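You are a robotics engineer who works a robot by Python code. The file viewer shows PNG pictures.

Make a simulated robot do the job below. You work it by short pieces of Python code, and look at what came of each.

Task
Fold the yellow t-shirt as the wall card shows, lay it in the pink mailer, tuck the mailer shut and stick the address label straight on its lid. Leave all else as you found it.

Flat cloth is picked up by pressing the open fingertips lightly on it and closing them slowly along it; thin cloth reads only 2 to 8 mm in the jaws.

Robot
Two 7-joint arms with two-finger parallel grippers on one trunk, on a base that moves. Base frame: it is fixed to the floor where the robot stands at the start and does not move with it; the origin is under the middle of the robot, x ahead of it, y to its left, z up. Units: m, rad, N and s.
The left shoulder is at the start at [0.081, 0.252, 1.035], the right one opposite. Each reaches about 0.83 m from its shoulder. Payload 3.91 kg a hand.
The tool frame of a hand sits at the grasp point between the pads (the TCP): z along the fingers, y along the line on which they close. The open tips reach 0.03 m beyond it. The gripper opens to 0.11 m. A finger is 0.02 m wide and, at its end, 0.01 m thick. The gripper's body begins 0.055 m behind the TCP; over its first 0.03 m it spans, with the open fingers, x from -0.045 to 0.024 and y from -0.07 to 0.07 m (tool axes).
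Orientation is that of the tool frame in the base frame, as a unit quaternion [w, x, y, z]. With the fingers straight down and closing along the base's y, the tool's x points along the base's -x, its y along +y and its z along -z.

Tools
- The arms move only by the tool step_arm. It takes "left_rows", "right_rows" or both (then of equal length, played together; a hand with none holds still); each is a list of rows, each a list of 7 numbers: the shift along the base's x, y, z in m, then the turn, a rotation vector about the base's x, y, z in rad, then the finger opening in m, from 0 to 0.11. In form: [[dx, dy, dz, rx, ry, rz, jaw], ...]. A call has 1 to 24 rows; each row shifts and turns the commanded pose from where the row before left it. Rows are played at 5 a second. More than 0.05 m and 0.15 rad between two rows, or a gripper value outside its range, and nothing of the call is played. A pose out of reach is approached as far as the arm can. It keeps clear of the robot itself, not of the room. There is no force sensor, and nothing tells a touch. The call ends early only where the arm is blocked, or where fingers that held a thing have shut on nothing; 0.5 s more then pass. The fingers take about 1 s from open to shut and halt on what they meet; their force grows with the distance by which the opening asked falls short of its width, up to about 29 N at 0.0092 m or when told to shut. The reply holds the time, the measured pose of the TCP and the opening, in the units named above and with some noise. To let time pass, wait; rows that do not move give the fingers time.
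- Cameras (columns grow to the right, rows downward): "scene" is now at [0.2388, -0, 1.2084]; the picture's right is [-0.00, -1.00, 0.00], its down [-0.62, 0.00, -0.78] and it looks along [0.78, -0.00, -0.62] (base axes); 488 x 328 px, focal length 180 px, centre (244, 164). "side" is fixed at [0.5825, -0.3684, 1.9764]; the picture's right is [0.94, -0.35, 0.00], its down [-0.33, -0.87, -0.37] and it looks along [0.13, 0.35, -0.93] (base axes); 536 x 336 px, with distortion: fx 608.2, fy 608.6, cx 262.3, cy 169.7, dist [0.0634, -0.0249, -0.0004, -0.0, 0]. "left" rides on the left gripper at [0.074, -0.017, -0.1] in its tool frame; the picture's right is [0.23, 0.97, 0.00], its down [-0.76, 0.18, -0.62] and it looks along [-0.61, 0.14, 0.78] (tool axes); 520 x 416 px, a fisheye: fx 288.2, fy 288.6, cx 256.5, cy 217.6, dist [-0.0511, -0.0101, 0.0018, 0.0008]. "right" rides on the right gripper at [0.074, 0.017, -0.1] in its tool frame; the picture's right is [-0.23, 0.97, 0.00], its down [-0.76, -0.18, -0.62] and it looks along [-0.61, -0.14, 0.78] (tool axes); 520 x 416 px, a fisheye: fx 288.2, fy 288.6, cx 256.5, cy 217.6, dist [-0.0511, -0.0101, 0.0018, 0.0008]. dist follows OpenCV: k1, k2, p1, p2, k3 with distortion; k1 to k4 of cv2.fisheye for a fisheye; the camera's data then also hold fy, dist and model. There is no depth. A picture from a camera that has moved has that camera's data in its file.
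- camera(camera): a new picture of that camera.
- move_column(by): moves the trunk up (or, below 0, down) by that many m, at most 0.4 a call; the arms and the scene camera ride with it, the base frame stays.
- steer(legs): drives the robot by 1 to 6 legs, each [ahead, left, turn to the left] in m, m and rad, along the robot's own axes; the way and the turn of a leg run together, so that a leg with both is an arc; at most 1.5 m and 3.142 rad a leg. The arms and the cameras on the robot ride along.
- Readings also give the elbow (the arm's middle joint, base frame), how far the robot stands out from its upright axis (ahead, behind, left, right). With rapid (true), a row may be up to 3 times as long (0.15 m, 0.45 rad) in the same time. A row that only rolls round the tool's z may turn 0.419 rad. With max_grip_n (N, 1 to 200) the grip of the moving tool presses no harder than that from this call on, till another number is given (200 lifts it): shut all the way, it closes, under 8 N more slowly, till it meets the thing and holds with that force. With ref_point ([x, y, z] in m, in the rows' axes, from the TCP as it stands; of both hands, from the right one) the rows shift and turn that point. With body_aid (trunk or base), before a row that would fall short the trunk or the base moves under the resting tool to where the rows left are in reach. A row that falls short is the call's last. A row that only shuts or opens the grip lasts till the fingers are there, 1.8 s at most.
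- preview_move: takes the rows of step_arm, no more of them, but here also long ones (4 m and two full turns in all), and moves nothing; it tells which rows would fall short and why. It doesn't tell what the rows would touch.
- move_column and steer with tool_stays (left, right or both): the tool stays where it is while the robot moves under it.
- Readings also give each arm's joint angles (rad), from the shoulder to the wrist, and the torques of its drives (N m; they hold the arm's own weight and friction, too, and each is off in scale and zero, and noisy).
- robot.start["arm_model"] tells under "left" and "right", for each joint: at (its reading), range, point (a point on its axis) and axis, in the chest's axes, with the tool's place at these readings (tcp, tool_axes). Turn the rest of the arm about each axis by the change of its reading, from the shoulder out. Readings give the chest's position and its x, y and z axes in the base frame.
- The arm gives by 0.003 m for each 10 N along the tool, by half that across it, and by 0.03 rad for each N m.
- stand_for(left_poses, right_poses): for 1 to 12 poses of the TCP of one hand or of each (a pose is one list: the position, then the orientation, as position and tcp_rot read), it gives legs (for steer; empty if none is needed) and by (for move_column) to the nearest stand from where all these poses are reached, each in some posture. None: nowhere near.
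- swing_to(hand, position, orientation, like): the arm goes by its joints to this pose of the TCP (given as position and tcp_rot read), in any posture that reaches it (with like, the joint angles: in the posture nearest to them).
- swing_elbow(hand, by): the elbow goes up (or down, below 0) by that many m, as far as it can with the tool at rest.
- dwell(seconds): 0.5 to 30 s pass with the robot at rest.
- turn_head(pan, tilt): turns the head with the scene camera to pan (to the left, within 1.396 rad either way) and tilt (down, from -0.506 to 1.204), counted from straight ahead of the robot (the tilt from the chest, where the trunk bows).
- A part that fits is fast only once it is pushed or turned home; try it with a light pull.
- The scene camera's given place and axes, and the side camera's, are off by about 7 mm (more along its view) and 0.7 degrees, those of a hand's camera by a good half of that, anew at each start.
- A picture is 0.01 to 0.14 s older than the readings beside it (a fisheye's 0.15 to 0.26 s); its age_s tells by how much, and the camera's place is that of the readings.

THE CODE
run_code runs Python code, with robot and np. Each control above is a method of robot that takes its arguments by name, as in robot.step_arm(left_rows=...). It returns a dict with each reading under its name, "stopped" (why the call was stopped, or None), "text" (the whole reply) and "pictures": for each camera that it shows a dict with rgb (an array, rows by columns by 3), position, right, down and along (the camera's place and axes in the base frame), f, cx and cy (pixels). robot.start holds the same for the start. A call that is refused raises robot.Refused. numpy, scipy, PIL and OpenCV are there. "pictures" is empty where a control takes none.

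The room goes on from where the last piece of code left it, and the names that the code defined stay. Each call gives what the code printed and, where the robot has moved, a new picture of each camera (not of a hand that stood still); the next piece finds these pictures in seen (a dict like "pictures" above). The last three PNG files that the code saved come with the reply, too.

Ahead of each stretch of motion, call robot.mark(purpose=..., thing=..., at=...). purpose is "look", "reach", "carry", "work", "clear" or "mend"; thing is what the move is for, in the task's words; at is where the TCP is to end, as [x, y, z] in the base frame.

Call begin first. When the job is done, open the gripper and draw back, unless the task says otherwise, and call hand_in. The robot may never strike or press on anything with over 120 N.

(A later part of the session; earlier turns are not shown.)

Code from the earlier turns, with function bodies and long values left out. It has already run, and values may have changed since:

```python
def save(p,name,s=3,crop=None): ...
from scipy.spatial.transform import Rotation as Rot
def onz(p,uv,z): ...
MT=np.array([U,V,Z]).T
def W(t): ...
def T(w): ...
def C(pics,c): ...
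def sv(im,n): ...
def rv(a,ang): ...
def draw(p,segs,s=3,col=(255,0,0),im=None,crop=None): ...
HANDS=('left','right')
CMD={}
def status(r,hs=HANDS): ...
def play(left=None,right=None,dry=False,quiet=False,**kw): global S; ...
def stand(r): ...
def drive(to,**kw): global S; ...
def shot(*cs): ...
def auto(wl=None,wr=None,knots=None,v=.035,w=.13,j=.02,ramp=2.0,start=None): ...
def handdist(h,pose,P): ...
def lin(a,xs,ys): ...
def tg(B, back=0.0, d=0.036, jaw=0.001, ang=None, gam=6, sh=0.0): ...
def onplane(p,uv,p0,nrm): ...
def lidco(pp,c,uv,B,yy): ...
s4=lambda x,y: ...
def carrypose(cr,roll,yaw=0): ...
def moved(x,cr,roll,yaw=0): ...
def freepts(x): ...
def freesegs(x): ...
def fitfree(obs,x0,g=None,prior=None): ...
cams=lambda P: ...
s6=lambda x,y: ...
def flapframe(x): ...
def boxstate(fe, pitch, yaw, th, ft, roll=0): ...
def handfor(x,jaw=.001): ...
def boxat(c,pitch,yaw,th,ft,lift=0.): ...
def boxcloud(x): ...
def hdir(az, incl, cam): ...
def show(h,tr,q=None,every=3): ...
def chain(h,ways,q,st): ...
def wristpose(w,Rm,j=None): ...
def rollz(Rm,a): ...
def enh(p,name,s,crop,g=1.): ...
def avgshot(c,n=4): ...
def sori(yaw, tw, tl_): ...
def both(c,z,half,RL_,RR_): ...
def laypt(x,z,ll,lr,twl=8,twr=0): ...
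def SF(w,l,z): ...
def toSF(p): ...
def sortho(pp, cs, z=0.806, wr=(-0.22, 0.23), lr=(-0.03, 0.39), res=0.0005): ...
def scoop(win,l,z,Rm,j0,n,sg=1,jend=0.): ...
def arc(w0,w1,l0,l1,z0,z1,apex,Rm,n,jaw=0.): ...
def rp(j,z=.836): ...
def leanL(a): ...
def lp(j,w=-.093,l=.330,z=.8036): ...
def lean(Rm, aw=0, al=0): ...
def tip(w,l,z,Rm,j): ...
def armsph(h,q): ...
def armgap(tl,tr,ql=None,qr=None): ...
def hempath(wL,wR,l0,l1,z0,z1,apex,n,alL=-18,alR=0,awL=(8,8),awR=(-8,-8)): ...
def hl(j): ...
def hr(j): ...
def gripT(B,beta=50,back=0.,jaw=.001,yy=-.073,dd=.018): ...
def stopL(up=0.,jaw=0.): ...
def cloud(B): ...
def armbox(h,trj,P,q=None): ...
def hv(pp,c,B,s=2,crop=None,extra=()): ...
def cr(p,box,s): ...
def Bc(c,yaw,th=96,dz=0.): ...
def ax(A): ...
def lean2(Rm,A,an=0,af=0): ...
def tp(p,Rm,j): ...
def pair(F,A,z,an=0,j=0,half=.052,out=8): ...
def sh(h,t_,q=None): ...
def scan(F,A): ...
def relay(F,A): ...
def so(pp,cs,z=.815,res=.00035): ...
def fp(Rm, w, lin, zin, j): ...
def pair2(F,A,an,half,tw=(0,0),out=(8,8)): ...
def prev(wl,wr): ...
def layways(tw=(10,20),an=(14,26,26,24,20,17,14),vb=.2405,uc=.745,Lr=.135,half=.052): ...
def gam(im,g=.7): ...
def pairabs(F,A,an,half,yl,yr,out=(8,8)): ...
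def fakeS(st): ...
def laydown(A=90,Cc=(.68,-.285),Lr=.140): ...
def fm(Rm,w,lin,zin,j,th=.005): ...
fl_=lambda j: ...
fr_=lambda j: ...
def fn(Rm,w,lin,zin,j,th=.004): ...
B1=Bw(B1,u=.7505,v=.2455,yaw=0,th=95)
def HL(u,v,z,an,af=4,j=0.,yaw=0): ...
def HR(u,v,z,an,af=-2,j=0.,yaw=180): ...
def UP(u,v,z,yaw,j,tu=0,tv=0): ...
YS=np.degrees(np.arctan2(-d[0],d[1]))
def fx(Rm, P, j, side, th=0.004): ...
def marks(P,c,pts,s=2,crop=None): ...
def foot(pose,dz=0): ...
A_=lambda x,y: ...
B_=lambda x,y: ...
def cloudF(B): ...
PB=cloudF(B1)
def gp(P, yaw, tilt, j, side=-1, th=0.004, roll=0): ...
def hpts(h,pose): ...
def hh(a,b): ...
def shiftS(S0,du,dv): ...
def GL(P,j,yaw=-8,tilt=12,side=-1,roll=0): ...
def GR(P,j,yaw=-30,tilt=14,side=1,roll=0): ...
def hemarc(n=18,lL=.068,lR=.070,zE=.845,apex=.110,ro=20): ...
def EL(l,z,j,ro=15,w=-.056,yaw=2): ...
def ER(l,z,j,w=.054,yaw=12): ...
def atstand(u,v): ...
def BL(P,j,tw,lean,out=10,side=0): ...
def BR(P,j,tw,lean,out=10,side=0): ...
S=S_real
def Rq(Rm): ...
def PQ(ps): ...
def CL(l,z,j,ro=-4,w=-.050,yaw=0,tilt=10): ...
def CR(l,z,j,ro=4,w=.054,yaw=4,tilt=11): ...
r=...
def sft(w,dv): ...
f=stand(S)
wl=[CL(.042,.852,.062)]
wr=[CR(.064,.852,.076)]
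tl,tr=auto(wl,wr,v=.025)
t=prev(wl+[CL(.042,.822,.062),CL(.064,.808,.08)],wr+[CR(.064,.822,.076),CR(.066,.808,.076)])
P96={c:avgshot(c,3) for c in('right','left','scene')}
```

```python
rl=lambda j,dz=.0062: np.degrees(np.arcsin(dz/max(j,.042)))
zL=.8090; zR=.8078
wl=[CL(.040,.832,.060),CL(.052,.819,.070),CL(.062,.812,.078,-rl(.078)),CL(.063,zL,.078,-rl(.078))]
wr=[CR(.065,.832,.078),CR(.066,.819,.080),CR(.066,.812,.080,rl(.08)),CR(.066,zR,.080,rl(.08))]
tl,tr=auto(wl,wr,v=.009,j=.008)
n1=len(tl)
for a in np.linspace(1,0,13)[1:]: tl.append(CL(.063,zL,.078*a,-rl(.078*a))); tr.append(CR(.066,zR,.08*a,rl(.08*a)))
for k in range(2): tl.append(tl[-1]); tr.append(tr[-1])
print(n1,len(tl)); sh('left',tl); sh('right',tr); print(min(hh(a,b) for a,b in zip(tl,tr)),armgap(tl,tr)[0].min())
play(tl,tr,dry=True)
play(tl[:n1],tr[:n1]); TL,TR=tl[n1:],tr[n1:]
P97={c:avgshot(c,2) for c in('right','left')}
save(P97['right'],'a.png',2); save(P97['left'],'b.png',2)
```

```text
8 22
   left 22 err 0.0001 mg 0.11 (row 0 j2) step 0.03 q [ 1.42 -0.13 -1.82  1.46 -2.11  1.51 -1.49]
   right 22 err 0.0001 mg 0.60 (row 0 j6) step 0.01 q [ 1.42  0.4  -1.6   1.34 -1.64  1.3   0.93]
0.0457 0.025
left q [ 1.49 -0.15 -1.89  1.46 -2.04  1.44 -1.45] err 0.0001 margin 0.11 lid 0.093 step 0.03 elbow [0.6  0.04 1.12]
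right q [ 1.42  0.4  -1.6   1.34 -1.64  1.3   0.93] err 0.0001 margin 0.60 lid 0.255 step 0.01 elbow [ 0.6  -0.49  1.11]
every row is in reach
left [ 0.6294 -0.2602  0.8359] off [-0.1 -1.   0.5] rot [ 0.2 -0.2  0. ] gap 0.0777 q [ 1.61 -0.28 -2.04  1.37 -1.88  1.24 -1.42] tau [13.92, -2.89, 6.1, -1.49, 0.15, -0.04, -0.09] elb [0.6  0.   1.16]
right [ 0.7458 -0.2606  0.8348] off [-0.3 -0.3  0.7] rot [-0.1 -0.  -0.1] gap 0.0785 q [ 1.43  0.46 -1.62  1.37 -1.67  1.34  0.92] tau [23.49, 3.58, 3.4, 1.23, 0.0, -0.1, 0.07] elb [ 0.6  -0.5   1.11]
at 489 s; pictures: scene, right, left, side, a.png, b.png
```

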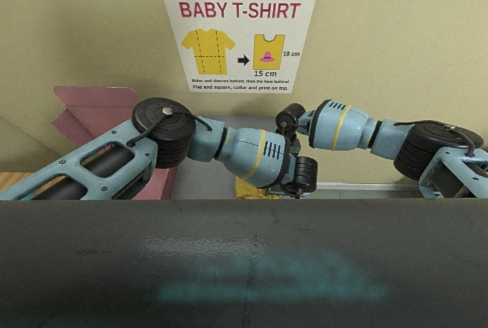

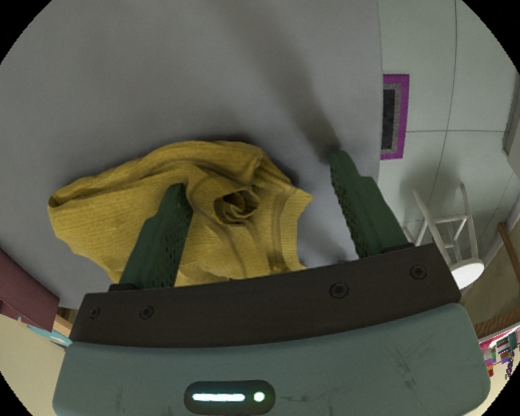

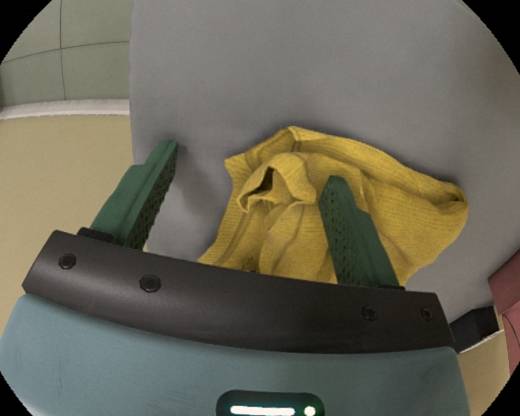

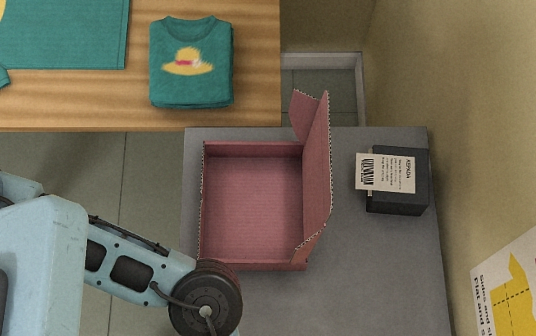

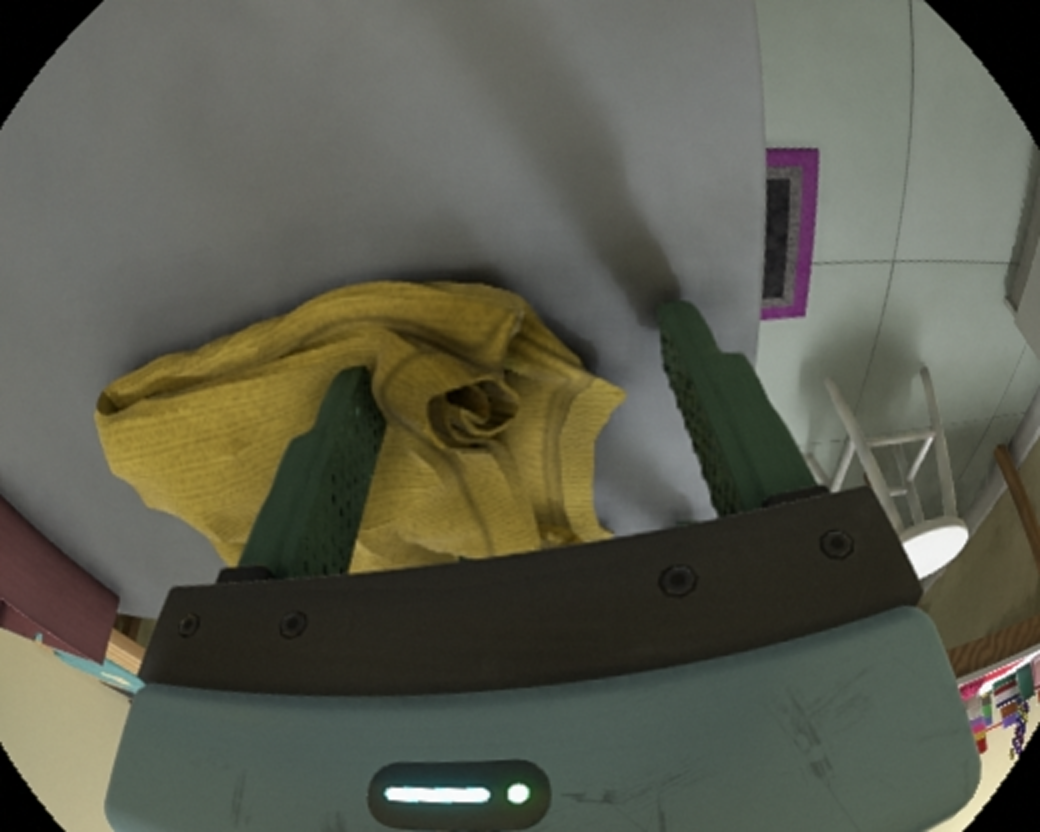

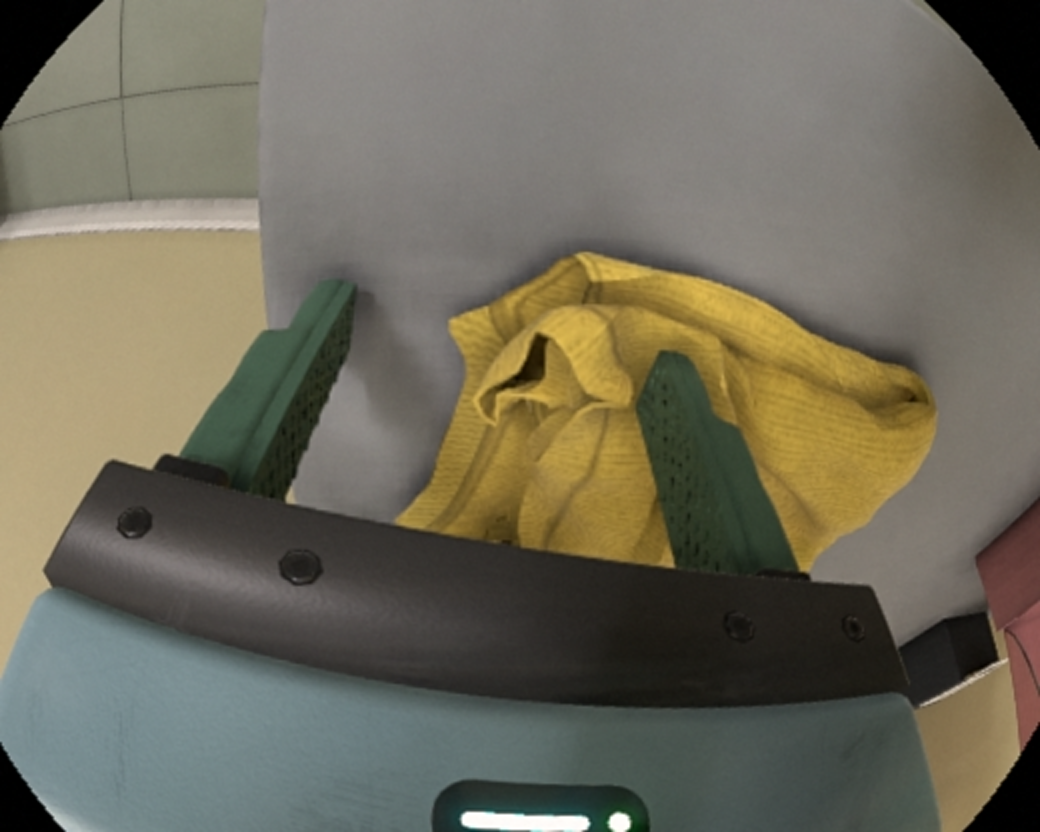

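```python
tl=[[x[0]-[0,0,.0008],x[1],x[2]] for x in TL]; tr=[[x[0]-[0,0,.0008],x[1],x[2]] for x in TR]
play(tl,tr)
P98={c:avgshot(c,2) for c in('right','left')}
save(P98['right'],'a.png',2); save(P98['left'],'b.png',2)
```

```text
left [ 0.6301 -0.2256  0.8385] off [-0.  -1.3  1.4] rot [-0.  -0.  -0.2] gap 0.0071 q [ 1.64 -0.22 -2.06  1.45 -1.86  1.28 -1.39] tau [13.53, -1.6, 5.14, -1.26, 0.23, 0.01, -0.09] elb [0.61 0.02 1.16]
right [ 0.7448 -0.2248  0.8369] off [-0.5 -0.2  1.1] rot [-0.   0.1 -0. ] gap 0.009 q [ 1.41  0.4  -1.59  1.34 -1.65  1.31  0.93] tau [22.47, 2.62, 3.44, 1.22, 0.01, -0.35, 0.07] elb [ 0.6  -0.49  1.11]
at 492 s; pictures: scene, right, left, side, a.png, b.png
```

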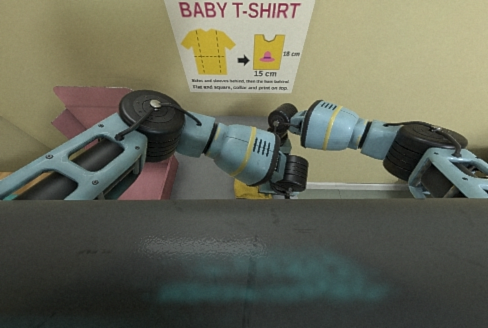

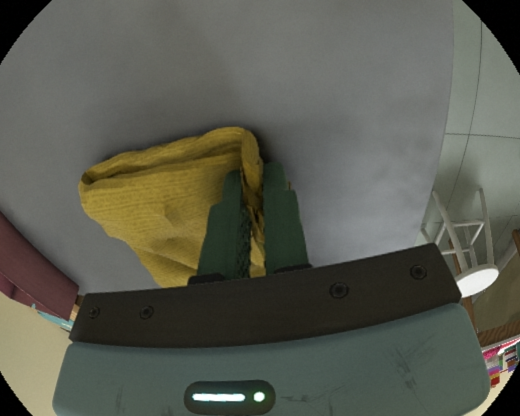

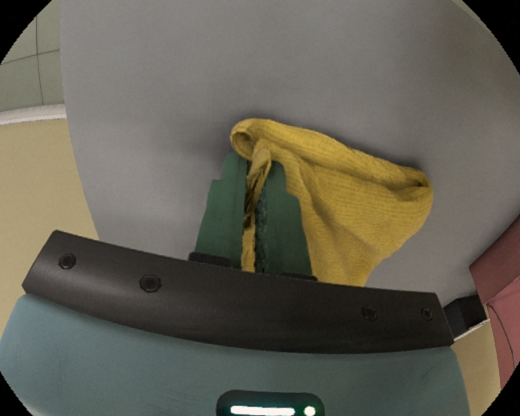

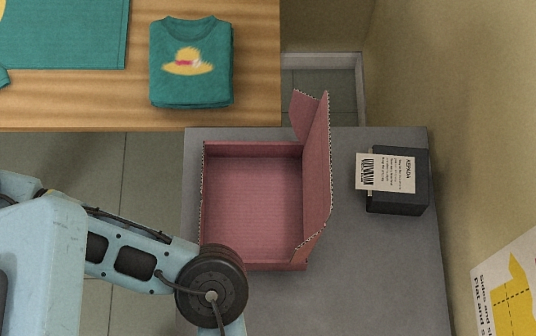

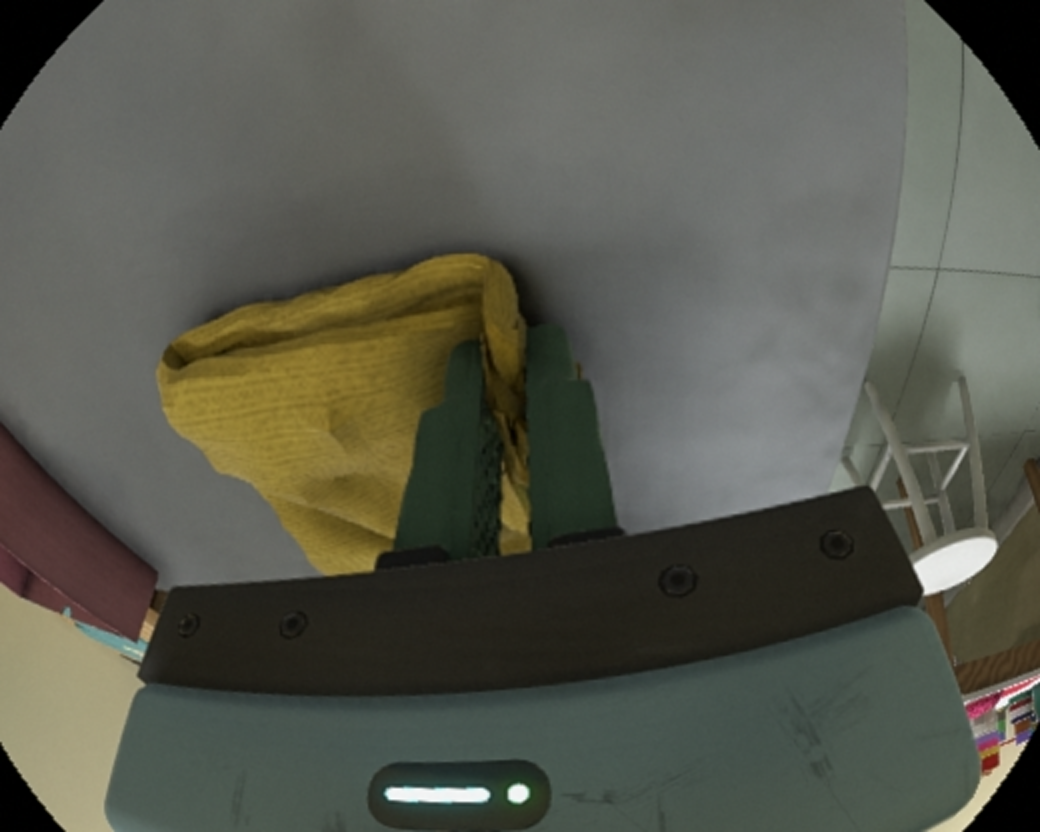

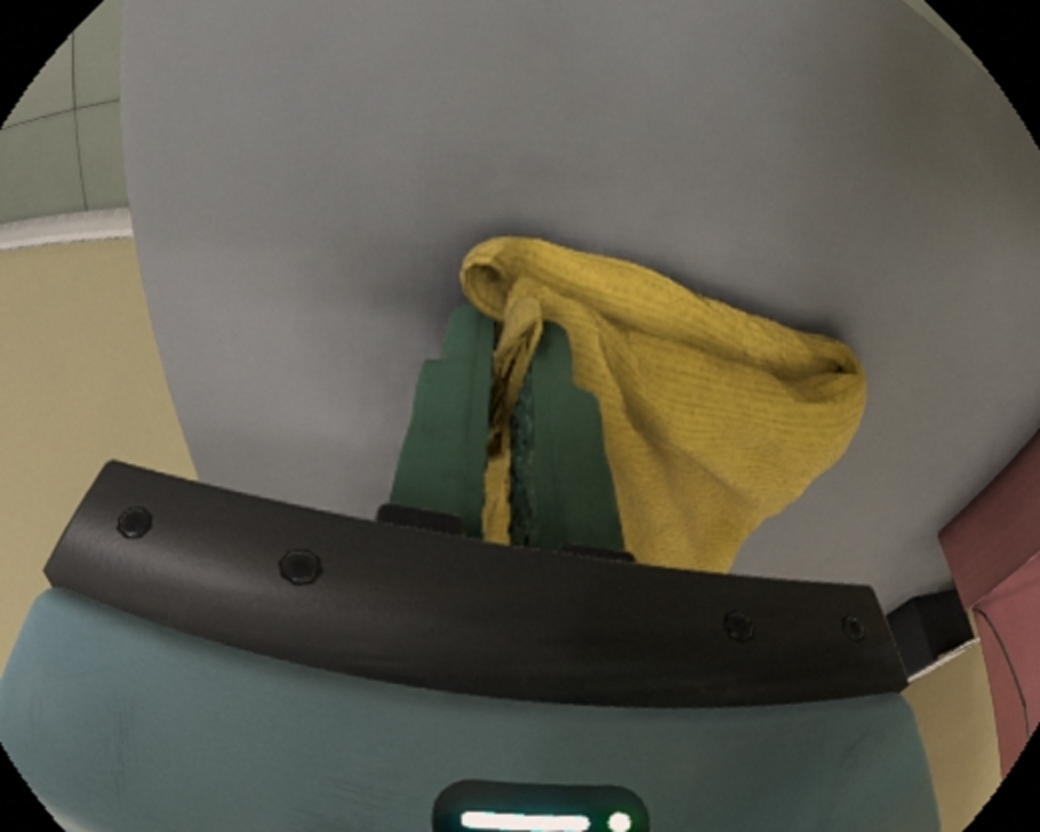

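```python
def PP(F,A,twL,twR,lean,half=.052,outL=10,outR=11,j=0.):
    # pair holding the packet's top edge at centre F; A: turn of the pair from the pick-up (deg); lean: fingers toward the packet's back
    Rz=rv([0,0,1],np.radians(A+YS)); Rl=rv([1,0,0],np.radians(lean)); o=[]
    for sg,yaw,out in((-1,twL,outL),(1,180+twR,outR)):
        o.append(tp(np.array(F,float)+Rz@[sg*half,0,0],Rz@Rl@gp([0,0,0],yaw,out,0)[1],j))
    return o
print(CMD['left'][0],PP(SF(.002,.0625,.8076),0,0,4,8.5)[0][0],CMD['right'][0],PP(SF(.002,.0625,.8076),0,0,4,8.5)[1][0])
ways=[PP(SF(.002,.070,.845),0,0,4,8),PP(SF(.002,.105,.895),0,0,4,5),PP(SF(.0,.15,.94),-3,0,4,2),PP(SF(-.01,.175,.985),-12,1,6,0)]
wl=[w[0] for w in ways]; wr=[w[1] for w in ways]
tl,tr=auto(wl,wr,v=.02); sh('left',tl); sh('right',tr); print(min(hh(a,b) for a,b in zip(tl,tr)),armgap(tl,tr)[0].min(),armbox('left',tl,PB).min())
t=prev(wl,wr); print(t); assert 'every row' in t
robot.mark(purpose='carry',thing='folded yellow t-shirt',at=[float(x) for x in W([.68,.19,.86])])
play(tl,tr)
P99={c:avgshot(c,3) for c in('right','left','scene')}
save(P99['right'],'a.png',2); save(P99['left'],'b.png',2); save(P99['scene'],'c.png',2)
```

```text
[ 0.6301 -0.2243  0.8371] [ 0.6301 -0.2227  0.8368] [ 0.7453 -0.2245  0.8358] [ 0.7449 -0.226   0.8368]
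   left 14 err 0.0001 mg 0.20 (row 0 j2) step 0.06 q [ 1.95  0.37 -1.8   2.14 -1.74  1.34 -1.61]
   right 14 err 0.0001 mg 0.37 (row 13 j6) step 0.07 q [ 1.7   0.15 -1.51  1.35 -1.5   1.63  1.37]
0.0405 0.031 0.117
every row is in reach
left [ 0.6237 -0.0944  1.0149] off [ 0.3 -0.6  0.4] rot [-0.1  0.3  0.1] gap 0.0067 q [ 1.99  0.36 -1.84  2.13 -1.71  1.3  -1.6 ] tau [15.25, -0.91, 7.28, -1.88, 0.06, -0.13, -0.07] elb [0.61 0.21 1.28]
right [ 0.7344 -0.1217  1.0152] off [-0.7 -1.1  0.8] rot [ 0.1 -0.1  0.1] gap 0.0085 q [ 1.7   0.16 -1.5   1.36 -1.51  1.64  1.37] tau [25.09, 2.76, 4.23, 0.34, 0.09, -0.09, 0.09] elb [ 0.64 -0.41  1.2 ]
at 496 s; pictures: scene, right, left, side, a.png, b.png, c.png
```

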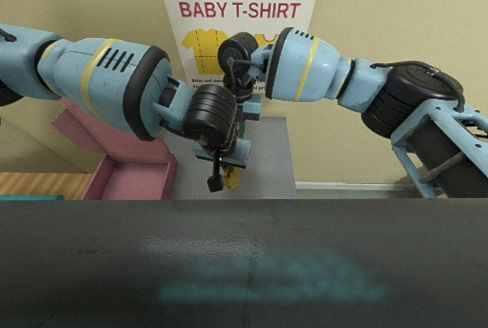

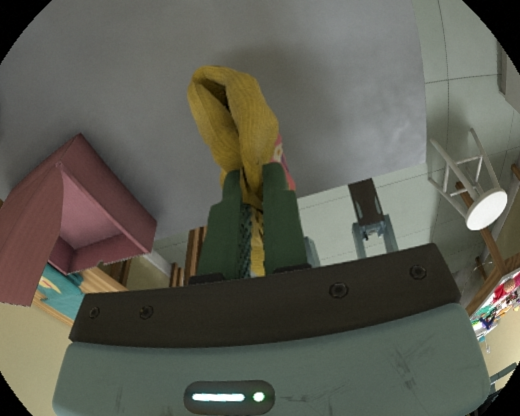

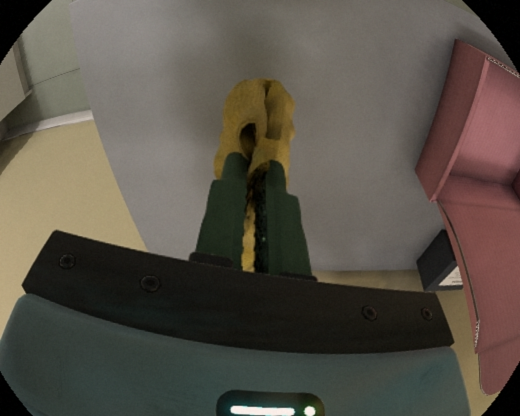

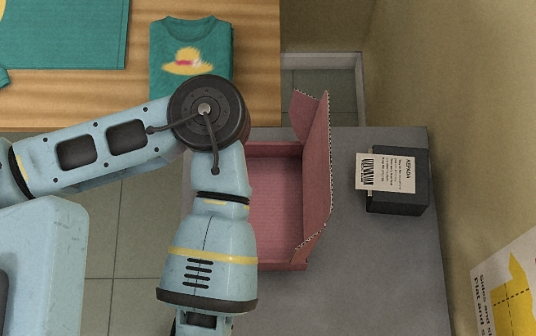

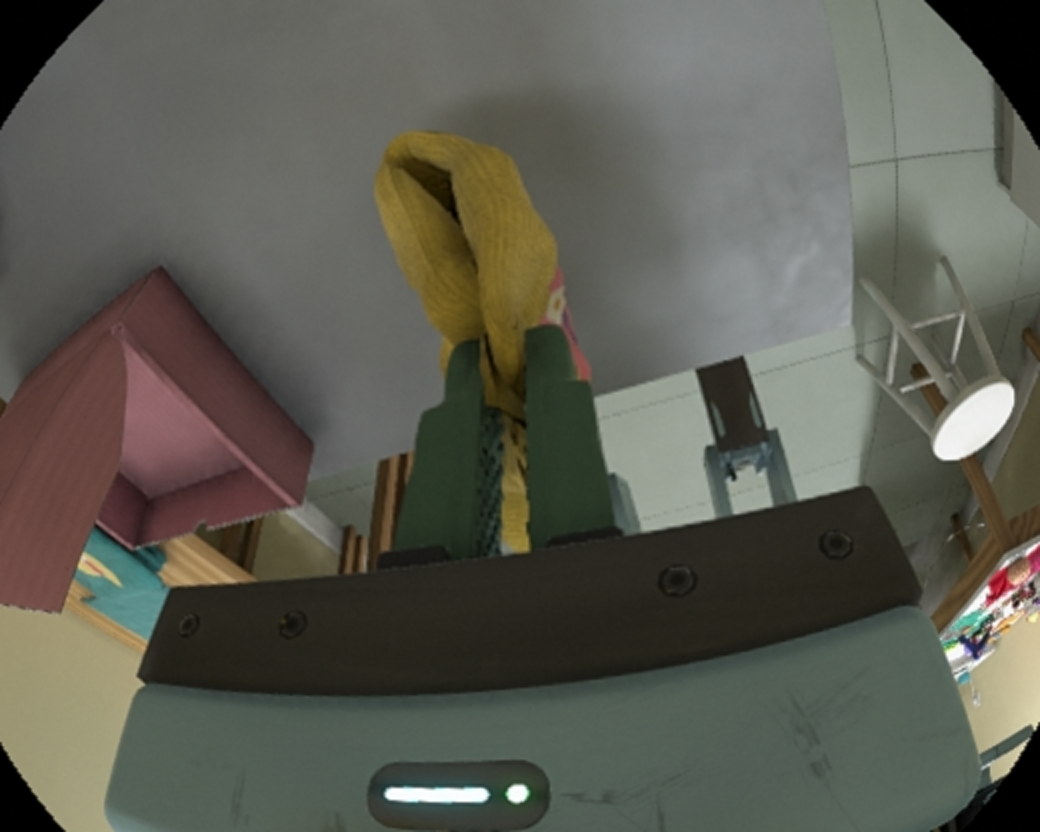

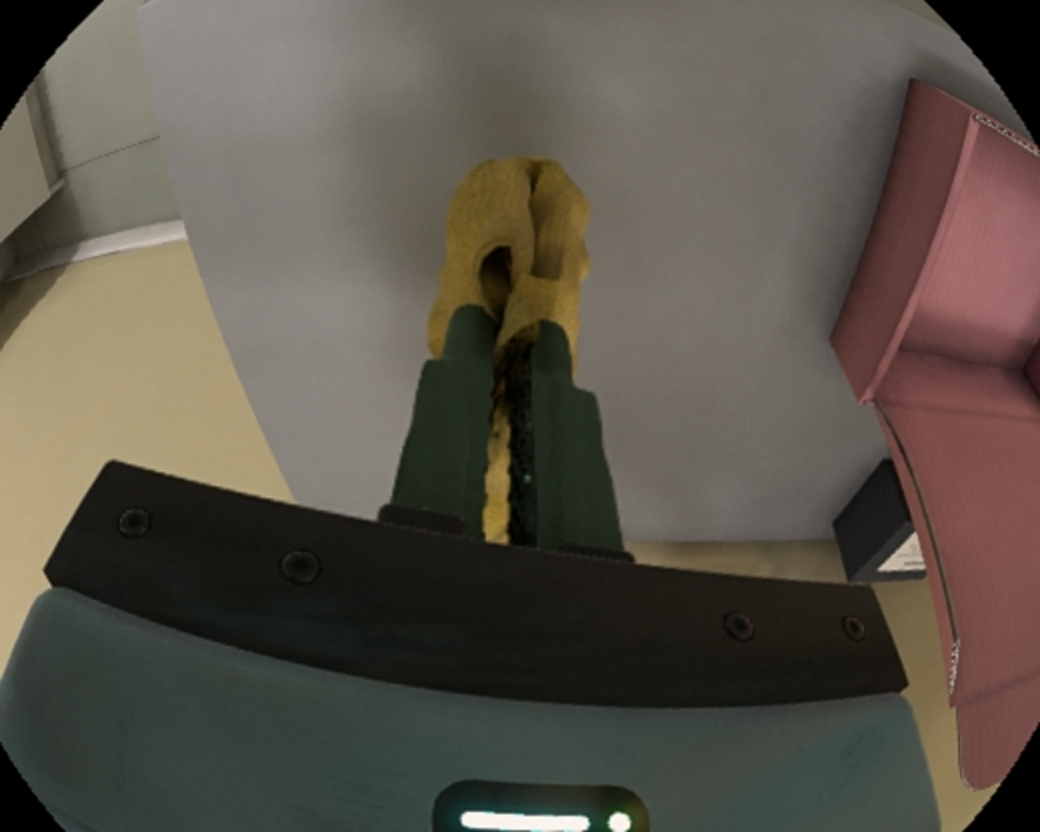

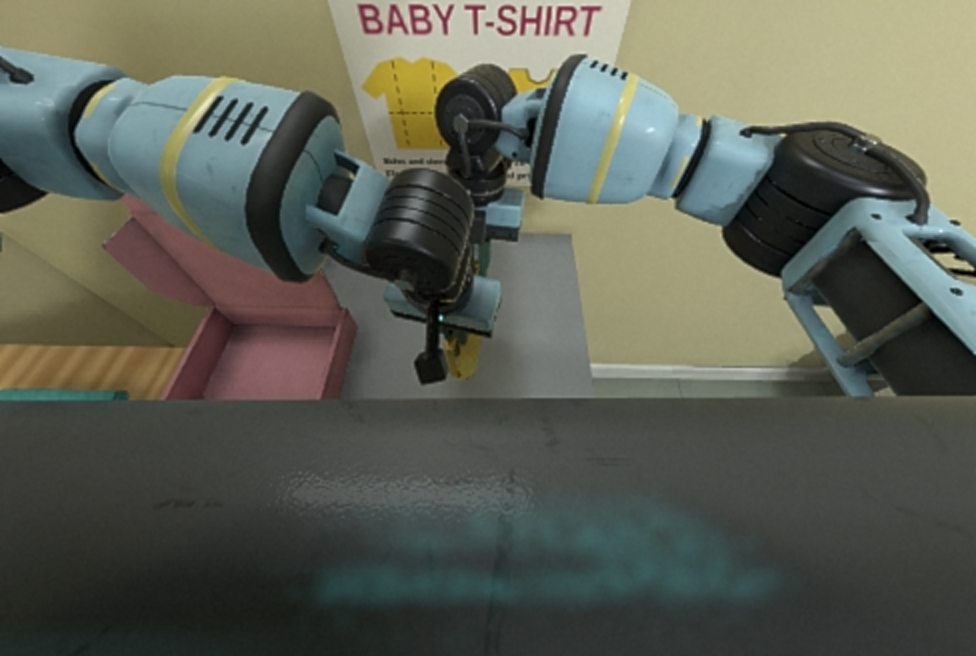

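```python
AF=-90-YS
ways=[PP([.665,-.09,1.012],-35,4,12,0),PP([.635,-.07,1.03],-62,9,19,0),PP([.61,-.06,1.035],AF,13,26,0)]
wl=[w[0] for w in ways]; wr=[w[1] for w in ways]
tl,tr=auto(wl,wr,v=.022,w=.11); ql=sh('left',tl); qr=sh('right',tr); print(np.round([hh(a,b) for a,b in zip(tl,tr)],3),armgap(tl,tr)[0].min(),armbox('left',tl,PB).min())
print(prev(wl,wr))
for x in np.linspace(0,.305,7):
    P_=PB-[0,x,0]; print(round(x,2),handdist('left',wl[-1],P_).min(),handdist('right',wr[-1],P_).min(),armbox('left',[wl[-1]],P_,ql),armbox('right',[wr[-1]],P_,qr))
```

```text
left 12 err 0.0020 mg 0.00 (row 11 j7) step 0.14 q [ 2.03  0.77 -1.73  2.28 -1.49  1.29 -3.  ]
   right 12 err 0.0000 mg 0.19 (row 11 j7) step 0.15 q [ 1.75  0.31 -1.45  1.97 -1.52  1.5   2.81]
[0.04  0.039 0.038 0.037 0.036 0.036 0.035 0.033 0.031 0.03  0.029 0.029] 0.042 0.162
every row is in reach
0.0 0.108 0.1897 [0.166] [0.256]
0.05 0.0936 0.1509 [0.153] [0.218]
0.1 0.0952 0.1214 [0.143] [0.184]
0.15 0.0893 0.1007 [0.14] [0.158]
0.2 0.0883 0.0837 [0.14] [0.142]
0.25 0.0883 0.0818 [0.14] [0.127]
0.3 0.0883 0.0763 [0.14] [0.122]
at 496 s; pictures: scene, side
```

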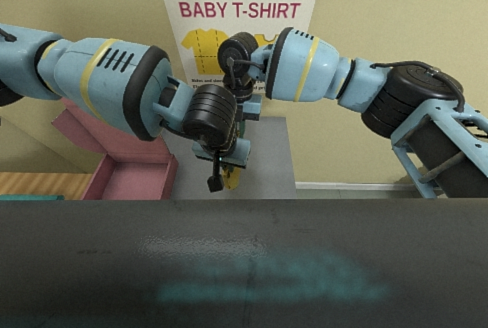

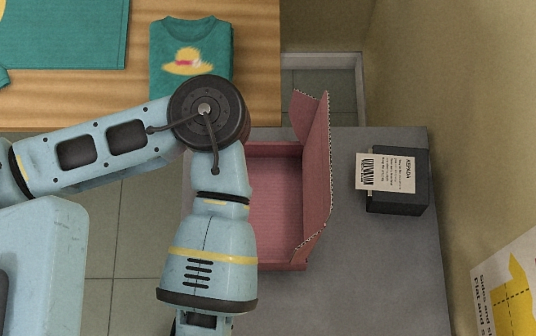

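```python
ways=[PP([.665,-.09,1.010],-35,5,10,2),PP([.635,-.07,1.022],-60,10,16,4),PP([.61,-.06,1.025],-80,14,19,6)]
wl=[w[0] for w in ways]; wr=[w[1] for w in ways]
tl,tr=auto(wl,wr,v=.022,w=.11); ql=sh('left',tl); qr=sh('right',tr); print(min(hh(a,b) for a,b in zip(tl,tr)),armgap(tl,tr)[0].min())
assert abs(ql[6])<2.93
play(tl,tr)
P100=shot('scene')
drive((.2688,.166,2.1)); CMD['left'][2]=0.; CMD['right'][2]=0.
P101={c:avgshot(c,3) for c in('right','left','scene','side')}
save(P101['right'],'a.png',2); save(P101['left'],'b.png',2); save(P101['scene'],'c.png',5,crop=(120,70,320,210))
```

```text
left 11 err 0.0001 mg 0.11 (row 10 j4) step 0.12 q [ 2.11  0.75 -1.85  2.4  -1.66  1.22 -2.71]
   right 11 err 0.0000 mg 0.18 (row 10 j7) step 0.17 q [ 1.73  0.32 -1.46  2.02 -1.65  1.5   2.82]
0.0369 0.047
left [ 0.5978 -0.0048  1.0543] off [ 0.2 -0.7  0. ] rot [0.2 0.  0. ] gap 0.0064 q [ 2.12  0.74 -1.86  2.4  -1.66  1.22 -2.7 ] tau [12.41, -2.29, 6.34, -2.66, -0.03, -0.14, -0.12] elb [0.54 0.32 1.3 ]
right [ 0.6168 -0.1181  1.0553] off [-0.1 -1.1  0.8] rot [ 0.2 -0.1  0.1] gap 0.008 q [ 1.76  0.32 -1.48  2.03 -1.64  1.48  2.82] tau [20.68, 2.39, 4.13, -0.25, -0.15, -0.08, 0.17] elb [ 0.63 -0.46  1.21]
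stand [0.2697 0.1633 1.9719] None
left [0.592  0.3001 1.0542] off [0. 0. 0.] rot [0. 0. 0.] gap 0.0064 q [ 2.12  0.74 -1.86  2.4  -1.66  1.22 -2.7 ] tau [12.79, -1.61, 6.6, -2.48, -0.02, -0.11, -0.1] elb [0.53 0.63 1.3 ]
right [0.6117 0.1869 1.055 ] off [0. 0. 0.] rot [0. 0. 0.] gap 0.008 q [ 1.76  0.32 -1.48  2.03 -1.64  1.48  2.82] tau [20.36, 2.68, 4.32, 0.21, -0.17, -0.19, 0.13] elb [ 0.63 -0.15  1.21]
at 510 s; pictures: scene, right, left, side, a.png, b.png, c.png
```

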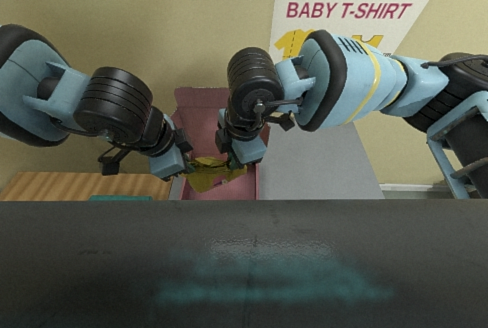

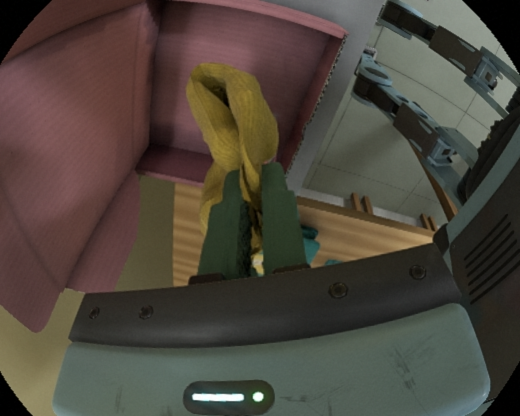

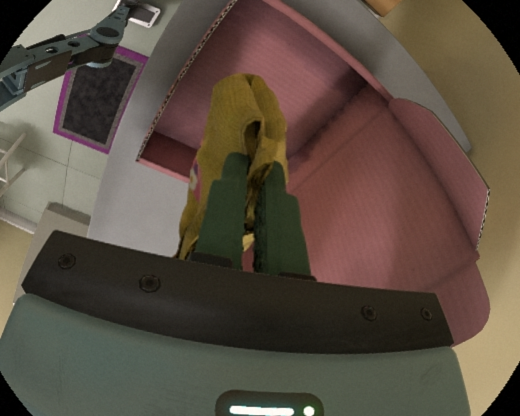

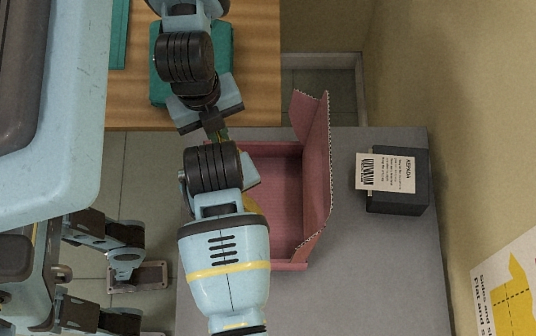

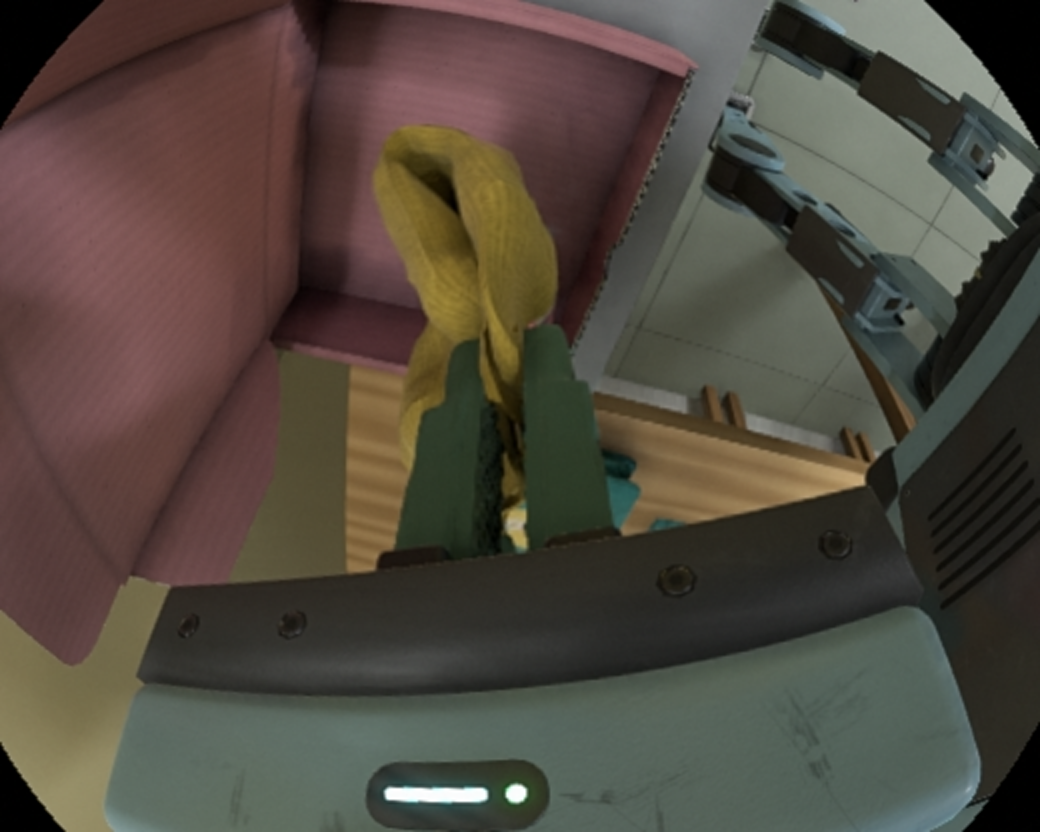

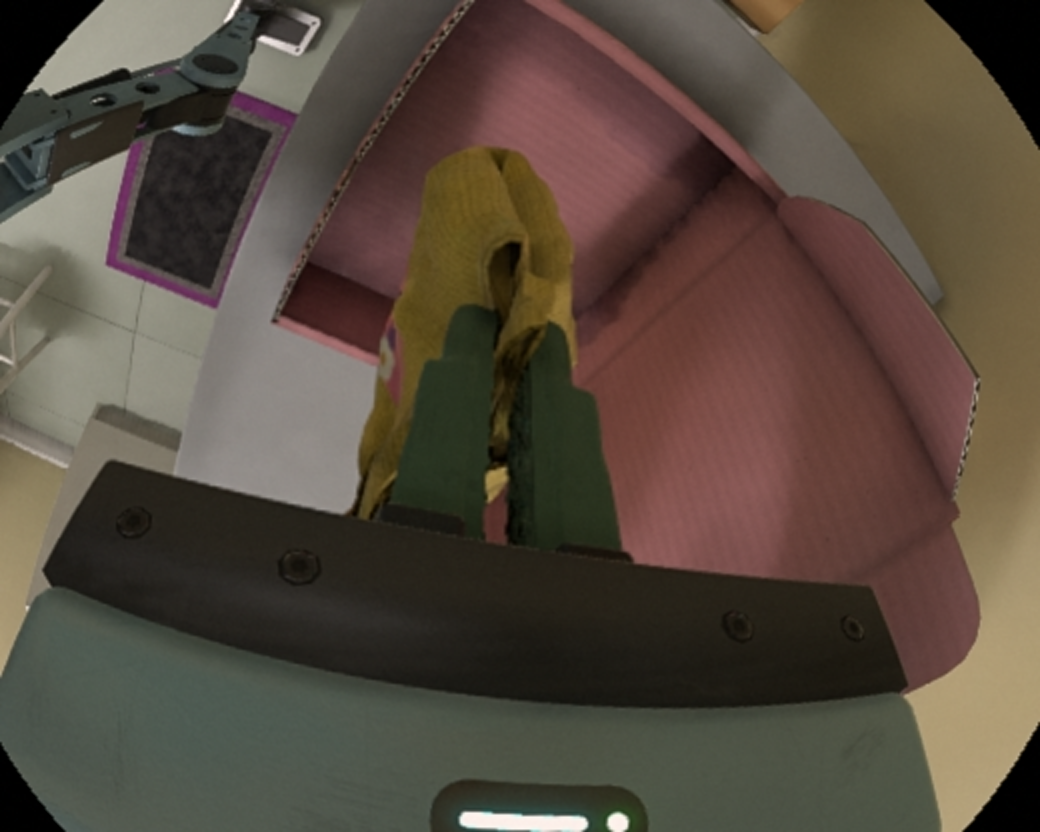

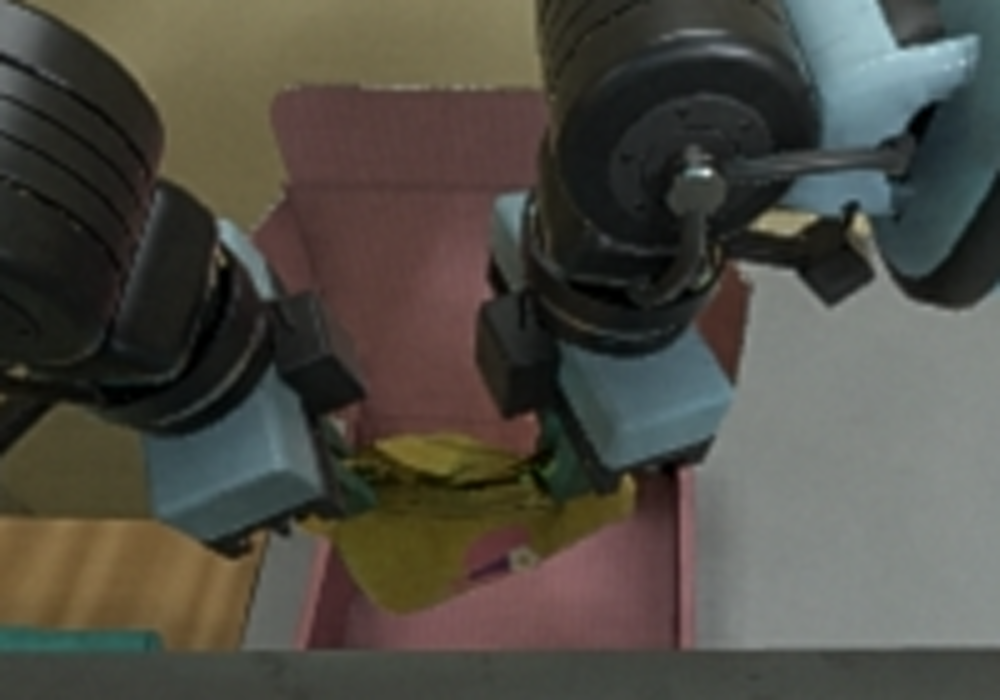

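```python
print(stand(S)); status(S); print({h:(CMD[h][0].round(4),CMD[h][2]) for h in HANDS})
P101={c:avgshot(c,4) for c in('right','left','scene','side')}
sv(cr(P101['scene'],(170,145,270,205),10),'a.png'); sv(cr(P101['side'],(170,110,340,290),5),'b.png')
ps=C(P101,'scene'); pl=C(P101,'left'); pr=C(P101,'right'); pd=C(P101,'side')
for z in(.89,.90,.91,.92,.93):
    print(z,'L',T(onz(pl,(250,76),z)).round(3),'sceneL',T(onz(ps,(199.5,192),z)).round(3),'R',T(onz(pr,(208,64),z)).round(3),'side',T(onz(pd,(261,207),z)).round(3))
im=np.hstack([draw(pl,[W(p) for p in PB[::9]],s=2),draw(pr,[W(p) for p in PB[::9]],s=2)]); sv(im,'c.png')
```

```text
(np.float64(0.2696765347910661), np.float64(0.16330746027993612), np.float64(1.9718798128396415))
left [0.592  0.3001 1.0542] off [0. 0. 0.] rot [0. 0. 0.] gap 0.0064 q [ 2.12  0.74 -1.86  2.4  -1.66  1.22 -2.7 ] tau [12.79, -1.61, 6.6, -2.48, -0.02, -0.11, -0.1] elb [0.53 0.63 1.3 ]
right [0.6117 0.1869 1.055 ] off [0. 0. 0.] rot [0. 0. 0.] gap 0.008 q [ 1.76  0.32 -1.48  2.03 -1.64  1.48  2.82] tau [20.36, 2.68, 4.32, 0.21, -0.17, -0.19, 0.13] elb [ 0.63 -0.15  1.21]
{'left': (array([0.592 , 0.3001, 1.0542]), 0.0), 'right': (array([0.6117, 0.1869, 1.055 ]), 0.0)}
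0.89 L [0.602 0.296 0.89 ] sceneL [0.592 0.302 0.89 ] R [0.668 0.184 0.89 ] side [0.667 0.222 0.89 ]
0.9 L [0.599 0.299 0.9  ] sceneL [0.587 0.3   0.9  ] R [0.667 0.181 0.9  ] side [0.667 0.218 0.9  ]
0.91 L [0.597 0.303 0.91 ] sceneL [0.583 0.297 0.91 ] R [0.665 0.177 0.91 ] side [0.668 0.215 0.91 ]
0.92 L [0.594 0.306 0.92 ] sceneL [0.579 0.294 0.92 ] R [0.664 0.174 0.92 ] side [0.668 0.212 0.92 ]
0.93 L [0.591 0.309 0.93 ] sceneL [0.575 0.291 0.93 ] R [0.662 0.17  0.93 ] side [0.668 0.208 0.93 ]
at 522 s; pictures: a.png, b.png
```

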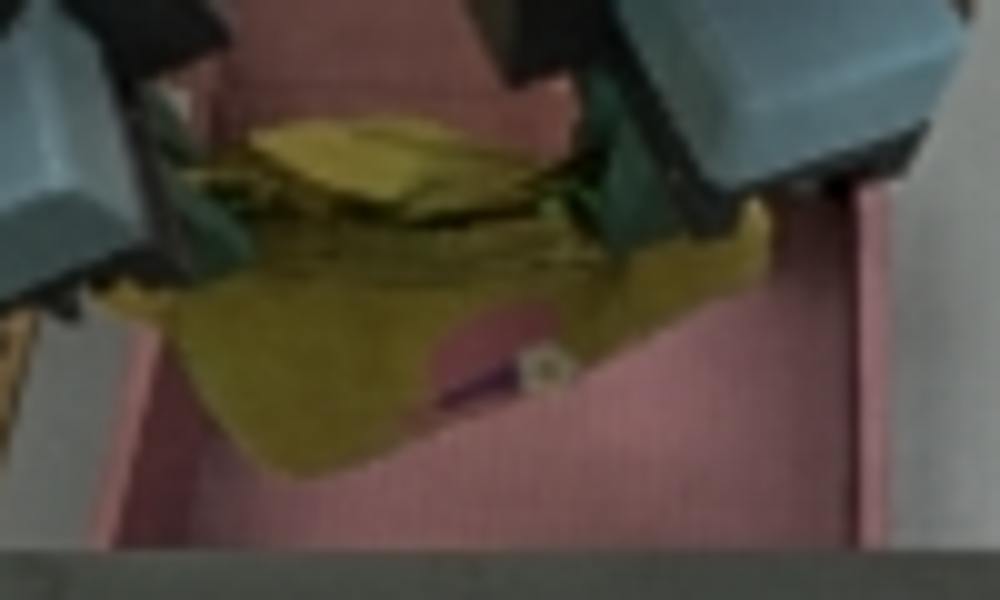

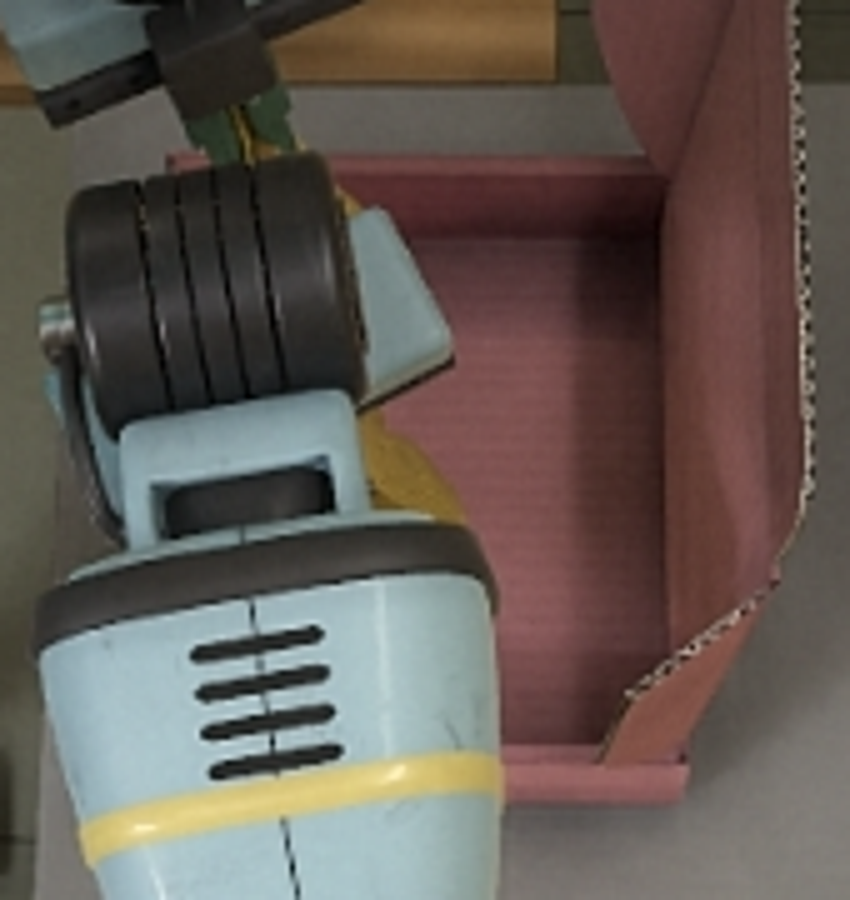

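```python
VC=B1['v']
def LB(u,z,tw,lean,j=0.,side=0,dv=.052,out=10): return BL([u,VC+dv,z],j,tw,lean,out,side)
def RB(u,z,tw,lean,j=0.,side=0,dv=.052,out=11): return BR([u,VC-dv,z],j,tw,lean,out,side)
for twl,ll,twr,lr in((10,6,16,-12),(8,8,14,-15),(8,8,12,-18),(6,10,10,-20)):
    wl=[LB(.588,.99,16,7),LB(.578,.945,twl,ll)]; wr=[RB(.595,.99,21,-4),RB(.572,.945,twr,lr)]
    tl,tr=auto(wl,wr,v=.018); ql=sh('left',tl); qr=sh('right',tr)
    print(min(hh(a,b) for a,b in zip(tl,tr)),armgap(tl,tr)[0].min(),handdist('left',tl[-1],PB),handdist('right',tr[-1],PB),armbox('right',tr,PB).min())
```

```text
left 8 err 0.0001 mg 0.08 (row 3 j4) step 0.06 q [ 2.04  0.71 -2.09  2.42 -1.91  1.04 -2.81]
   right 8 err 0.0001 mg 0.07 (row 7 j7) step 0.03 q [ 1.56  0.32 -1.54  1.94 -1.57  1.41  2.94]
0.0393 0.05 [0.0837 0.0801 0.1011 0.1682] [0.0821 0.0825 0.0665 0.0908] 0.092
   left 7 err 0.0001 mg 0.07 (row 4 j4) step 0.06 q [ 2.04  0.71 -2.1   2.44 -1.96  1.05 -2.82]
   right 7 err 0.0001 mg 0.06 (row 6 j7) step 0.04 q [ 1.56  0.32 -1.54  1.9  -1.52  1.4   2.94]
0.0392 0.05 [0.0839 0.0798 0.1034 0.1687] [0.0823 0.0824 0.0596 0.0882] 0.086
   left 7 err 0.0001 mg 0.07 (row 4 j4) step 0.06 q [ 2.03  0.71 -2.09  2.43 -1.96  1.05 -2.82]
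   right 7 err 0.0001 mg 0.06 (row 6 j7) step 0.04 q [ 1.56  0.32 -1.54  1.87 -1.47  1.4   2.94]
0.039 0.049 [0.0839 0.0798 0.1034 0.1687] [0.0822 0.0822 0.0526 0.0857] 0.077
   left 7 err 0.0001 mg 0.06 (row 6 j4) step 0.07 q [ 2.04  0.71 -2.11  2.45 -2.01  1.05 -2.81]
   right 7 err 0.0000 mg 0.04 (row 6 j7) step 0.04 q [ 1.56  0.32 -1.54  1.85 -1.44  1.4   2.96]
0.0389 0.049 [0.084  0.0796 0.1059 0.1692] [0.0822 0.0821 0.0479 0.0853] 0.071
at 522 s; pictures: none, as the robot has not moved
```

```python
wl=[LB(.592,.99,17,4),LB(.582,.945,10,3)]; wr=[RB(.595,.99,22,-5),RB(.573,.945,16,-15)]
tl,tr=auto(wl,wr,v=.016); ql=sh('left',tl); qr=sh('right',tr)
t=prev(wl,wr); print(t); assert 'every row' in t
robot.mark(purpose='carry',thing='folded yellow t-shirt',at=[float(x) for x in W([.68,.193,.86])])
play(tl,tr)
P102={c:avgshot(c,3) for c in('right','left','scene','side')}
save(P102['right'],'a.png',2); save(P102['left'],'b.png',2); sv(cr(P102['side'],(160,100,340,290),5),'c.png')
```

```text
left 8 err 0.0001 mg 0.11 (row 7 j7) step 0.04 q [ 2.04  0.71 -2.08  2.37 -1.82  1.03 -2.89]
   right 8 err 0.0001 mg 0.11 (row 7 j7) step 0.03 q [ 1.56  0.32 -1.54  1.9  -1.51  1.4   2.9 ]
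every row is in reach
left [0.58   0.3033 0.9748] off [0.5 0.7 0.3] rot [-0.3 -0.   0.3] gap 0.0064 q [ 1.95  0.74 -1.99  2.37 -1.83  1.1  -2.91] tau [12.37, -1.53, 6.05, -1.1, 0.07, -0.24, -0.15] elb [0.54 0.63 1.26]
right [0.582  0.189  0.9726] off [-0.2  1.  -0.4] rot [ 0.2 -0.  -0.1] gap 0.0078 q [ 1.55  0.32 -1.53  1.9  -1.52  1.41  2.9 ] tau [20.11, 1.96, 4.08, 1.11, 0.26, -0.12, 0.1] elb [ 0.62 -0.15  1.15]
at 530 s; pictures: scene, right, left, side, a.png, b.png, c.png
```

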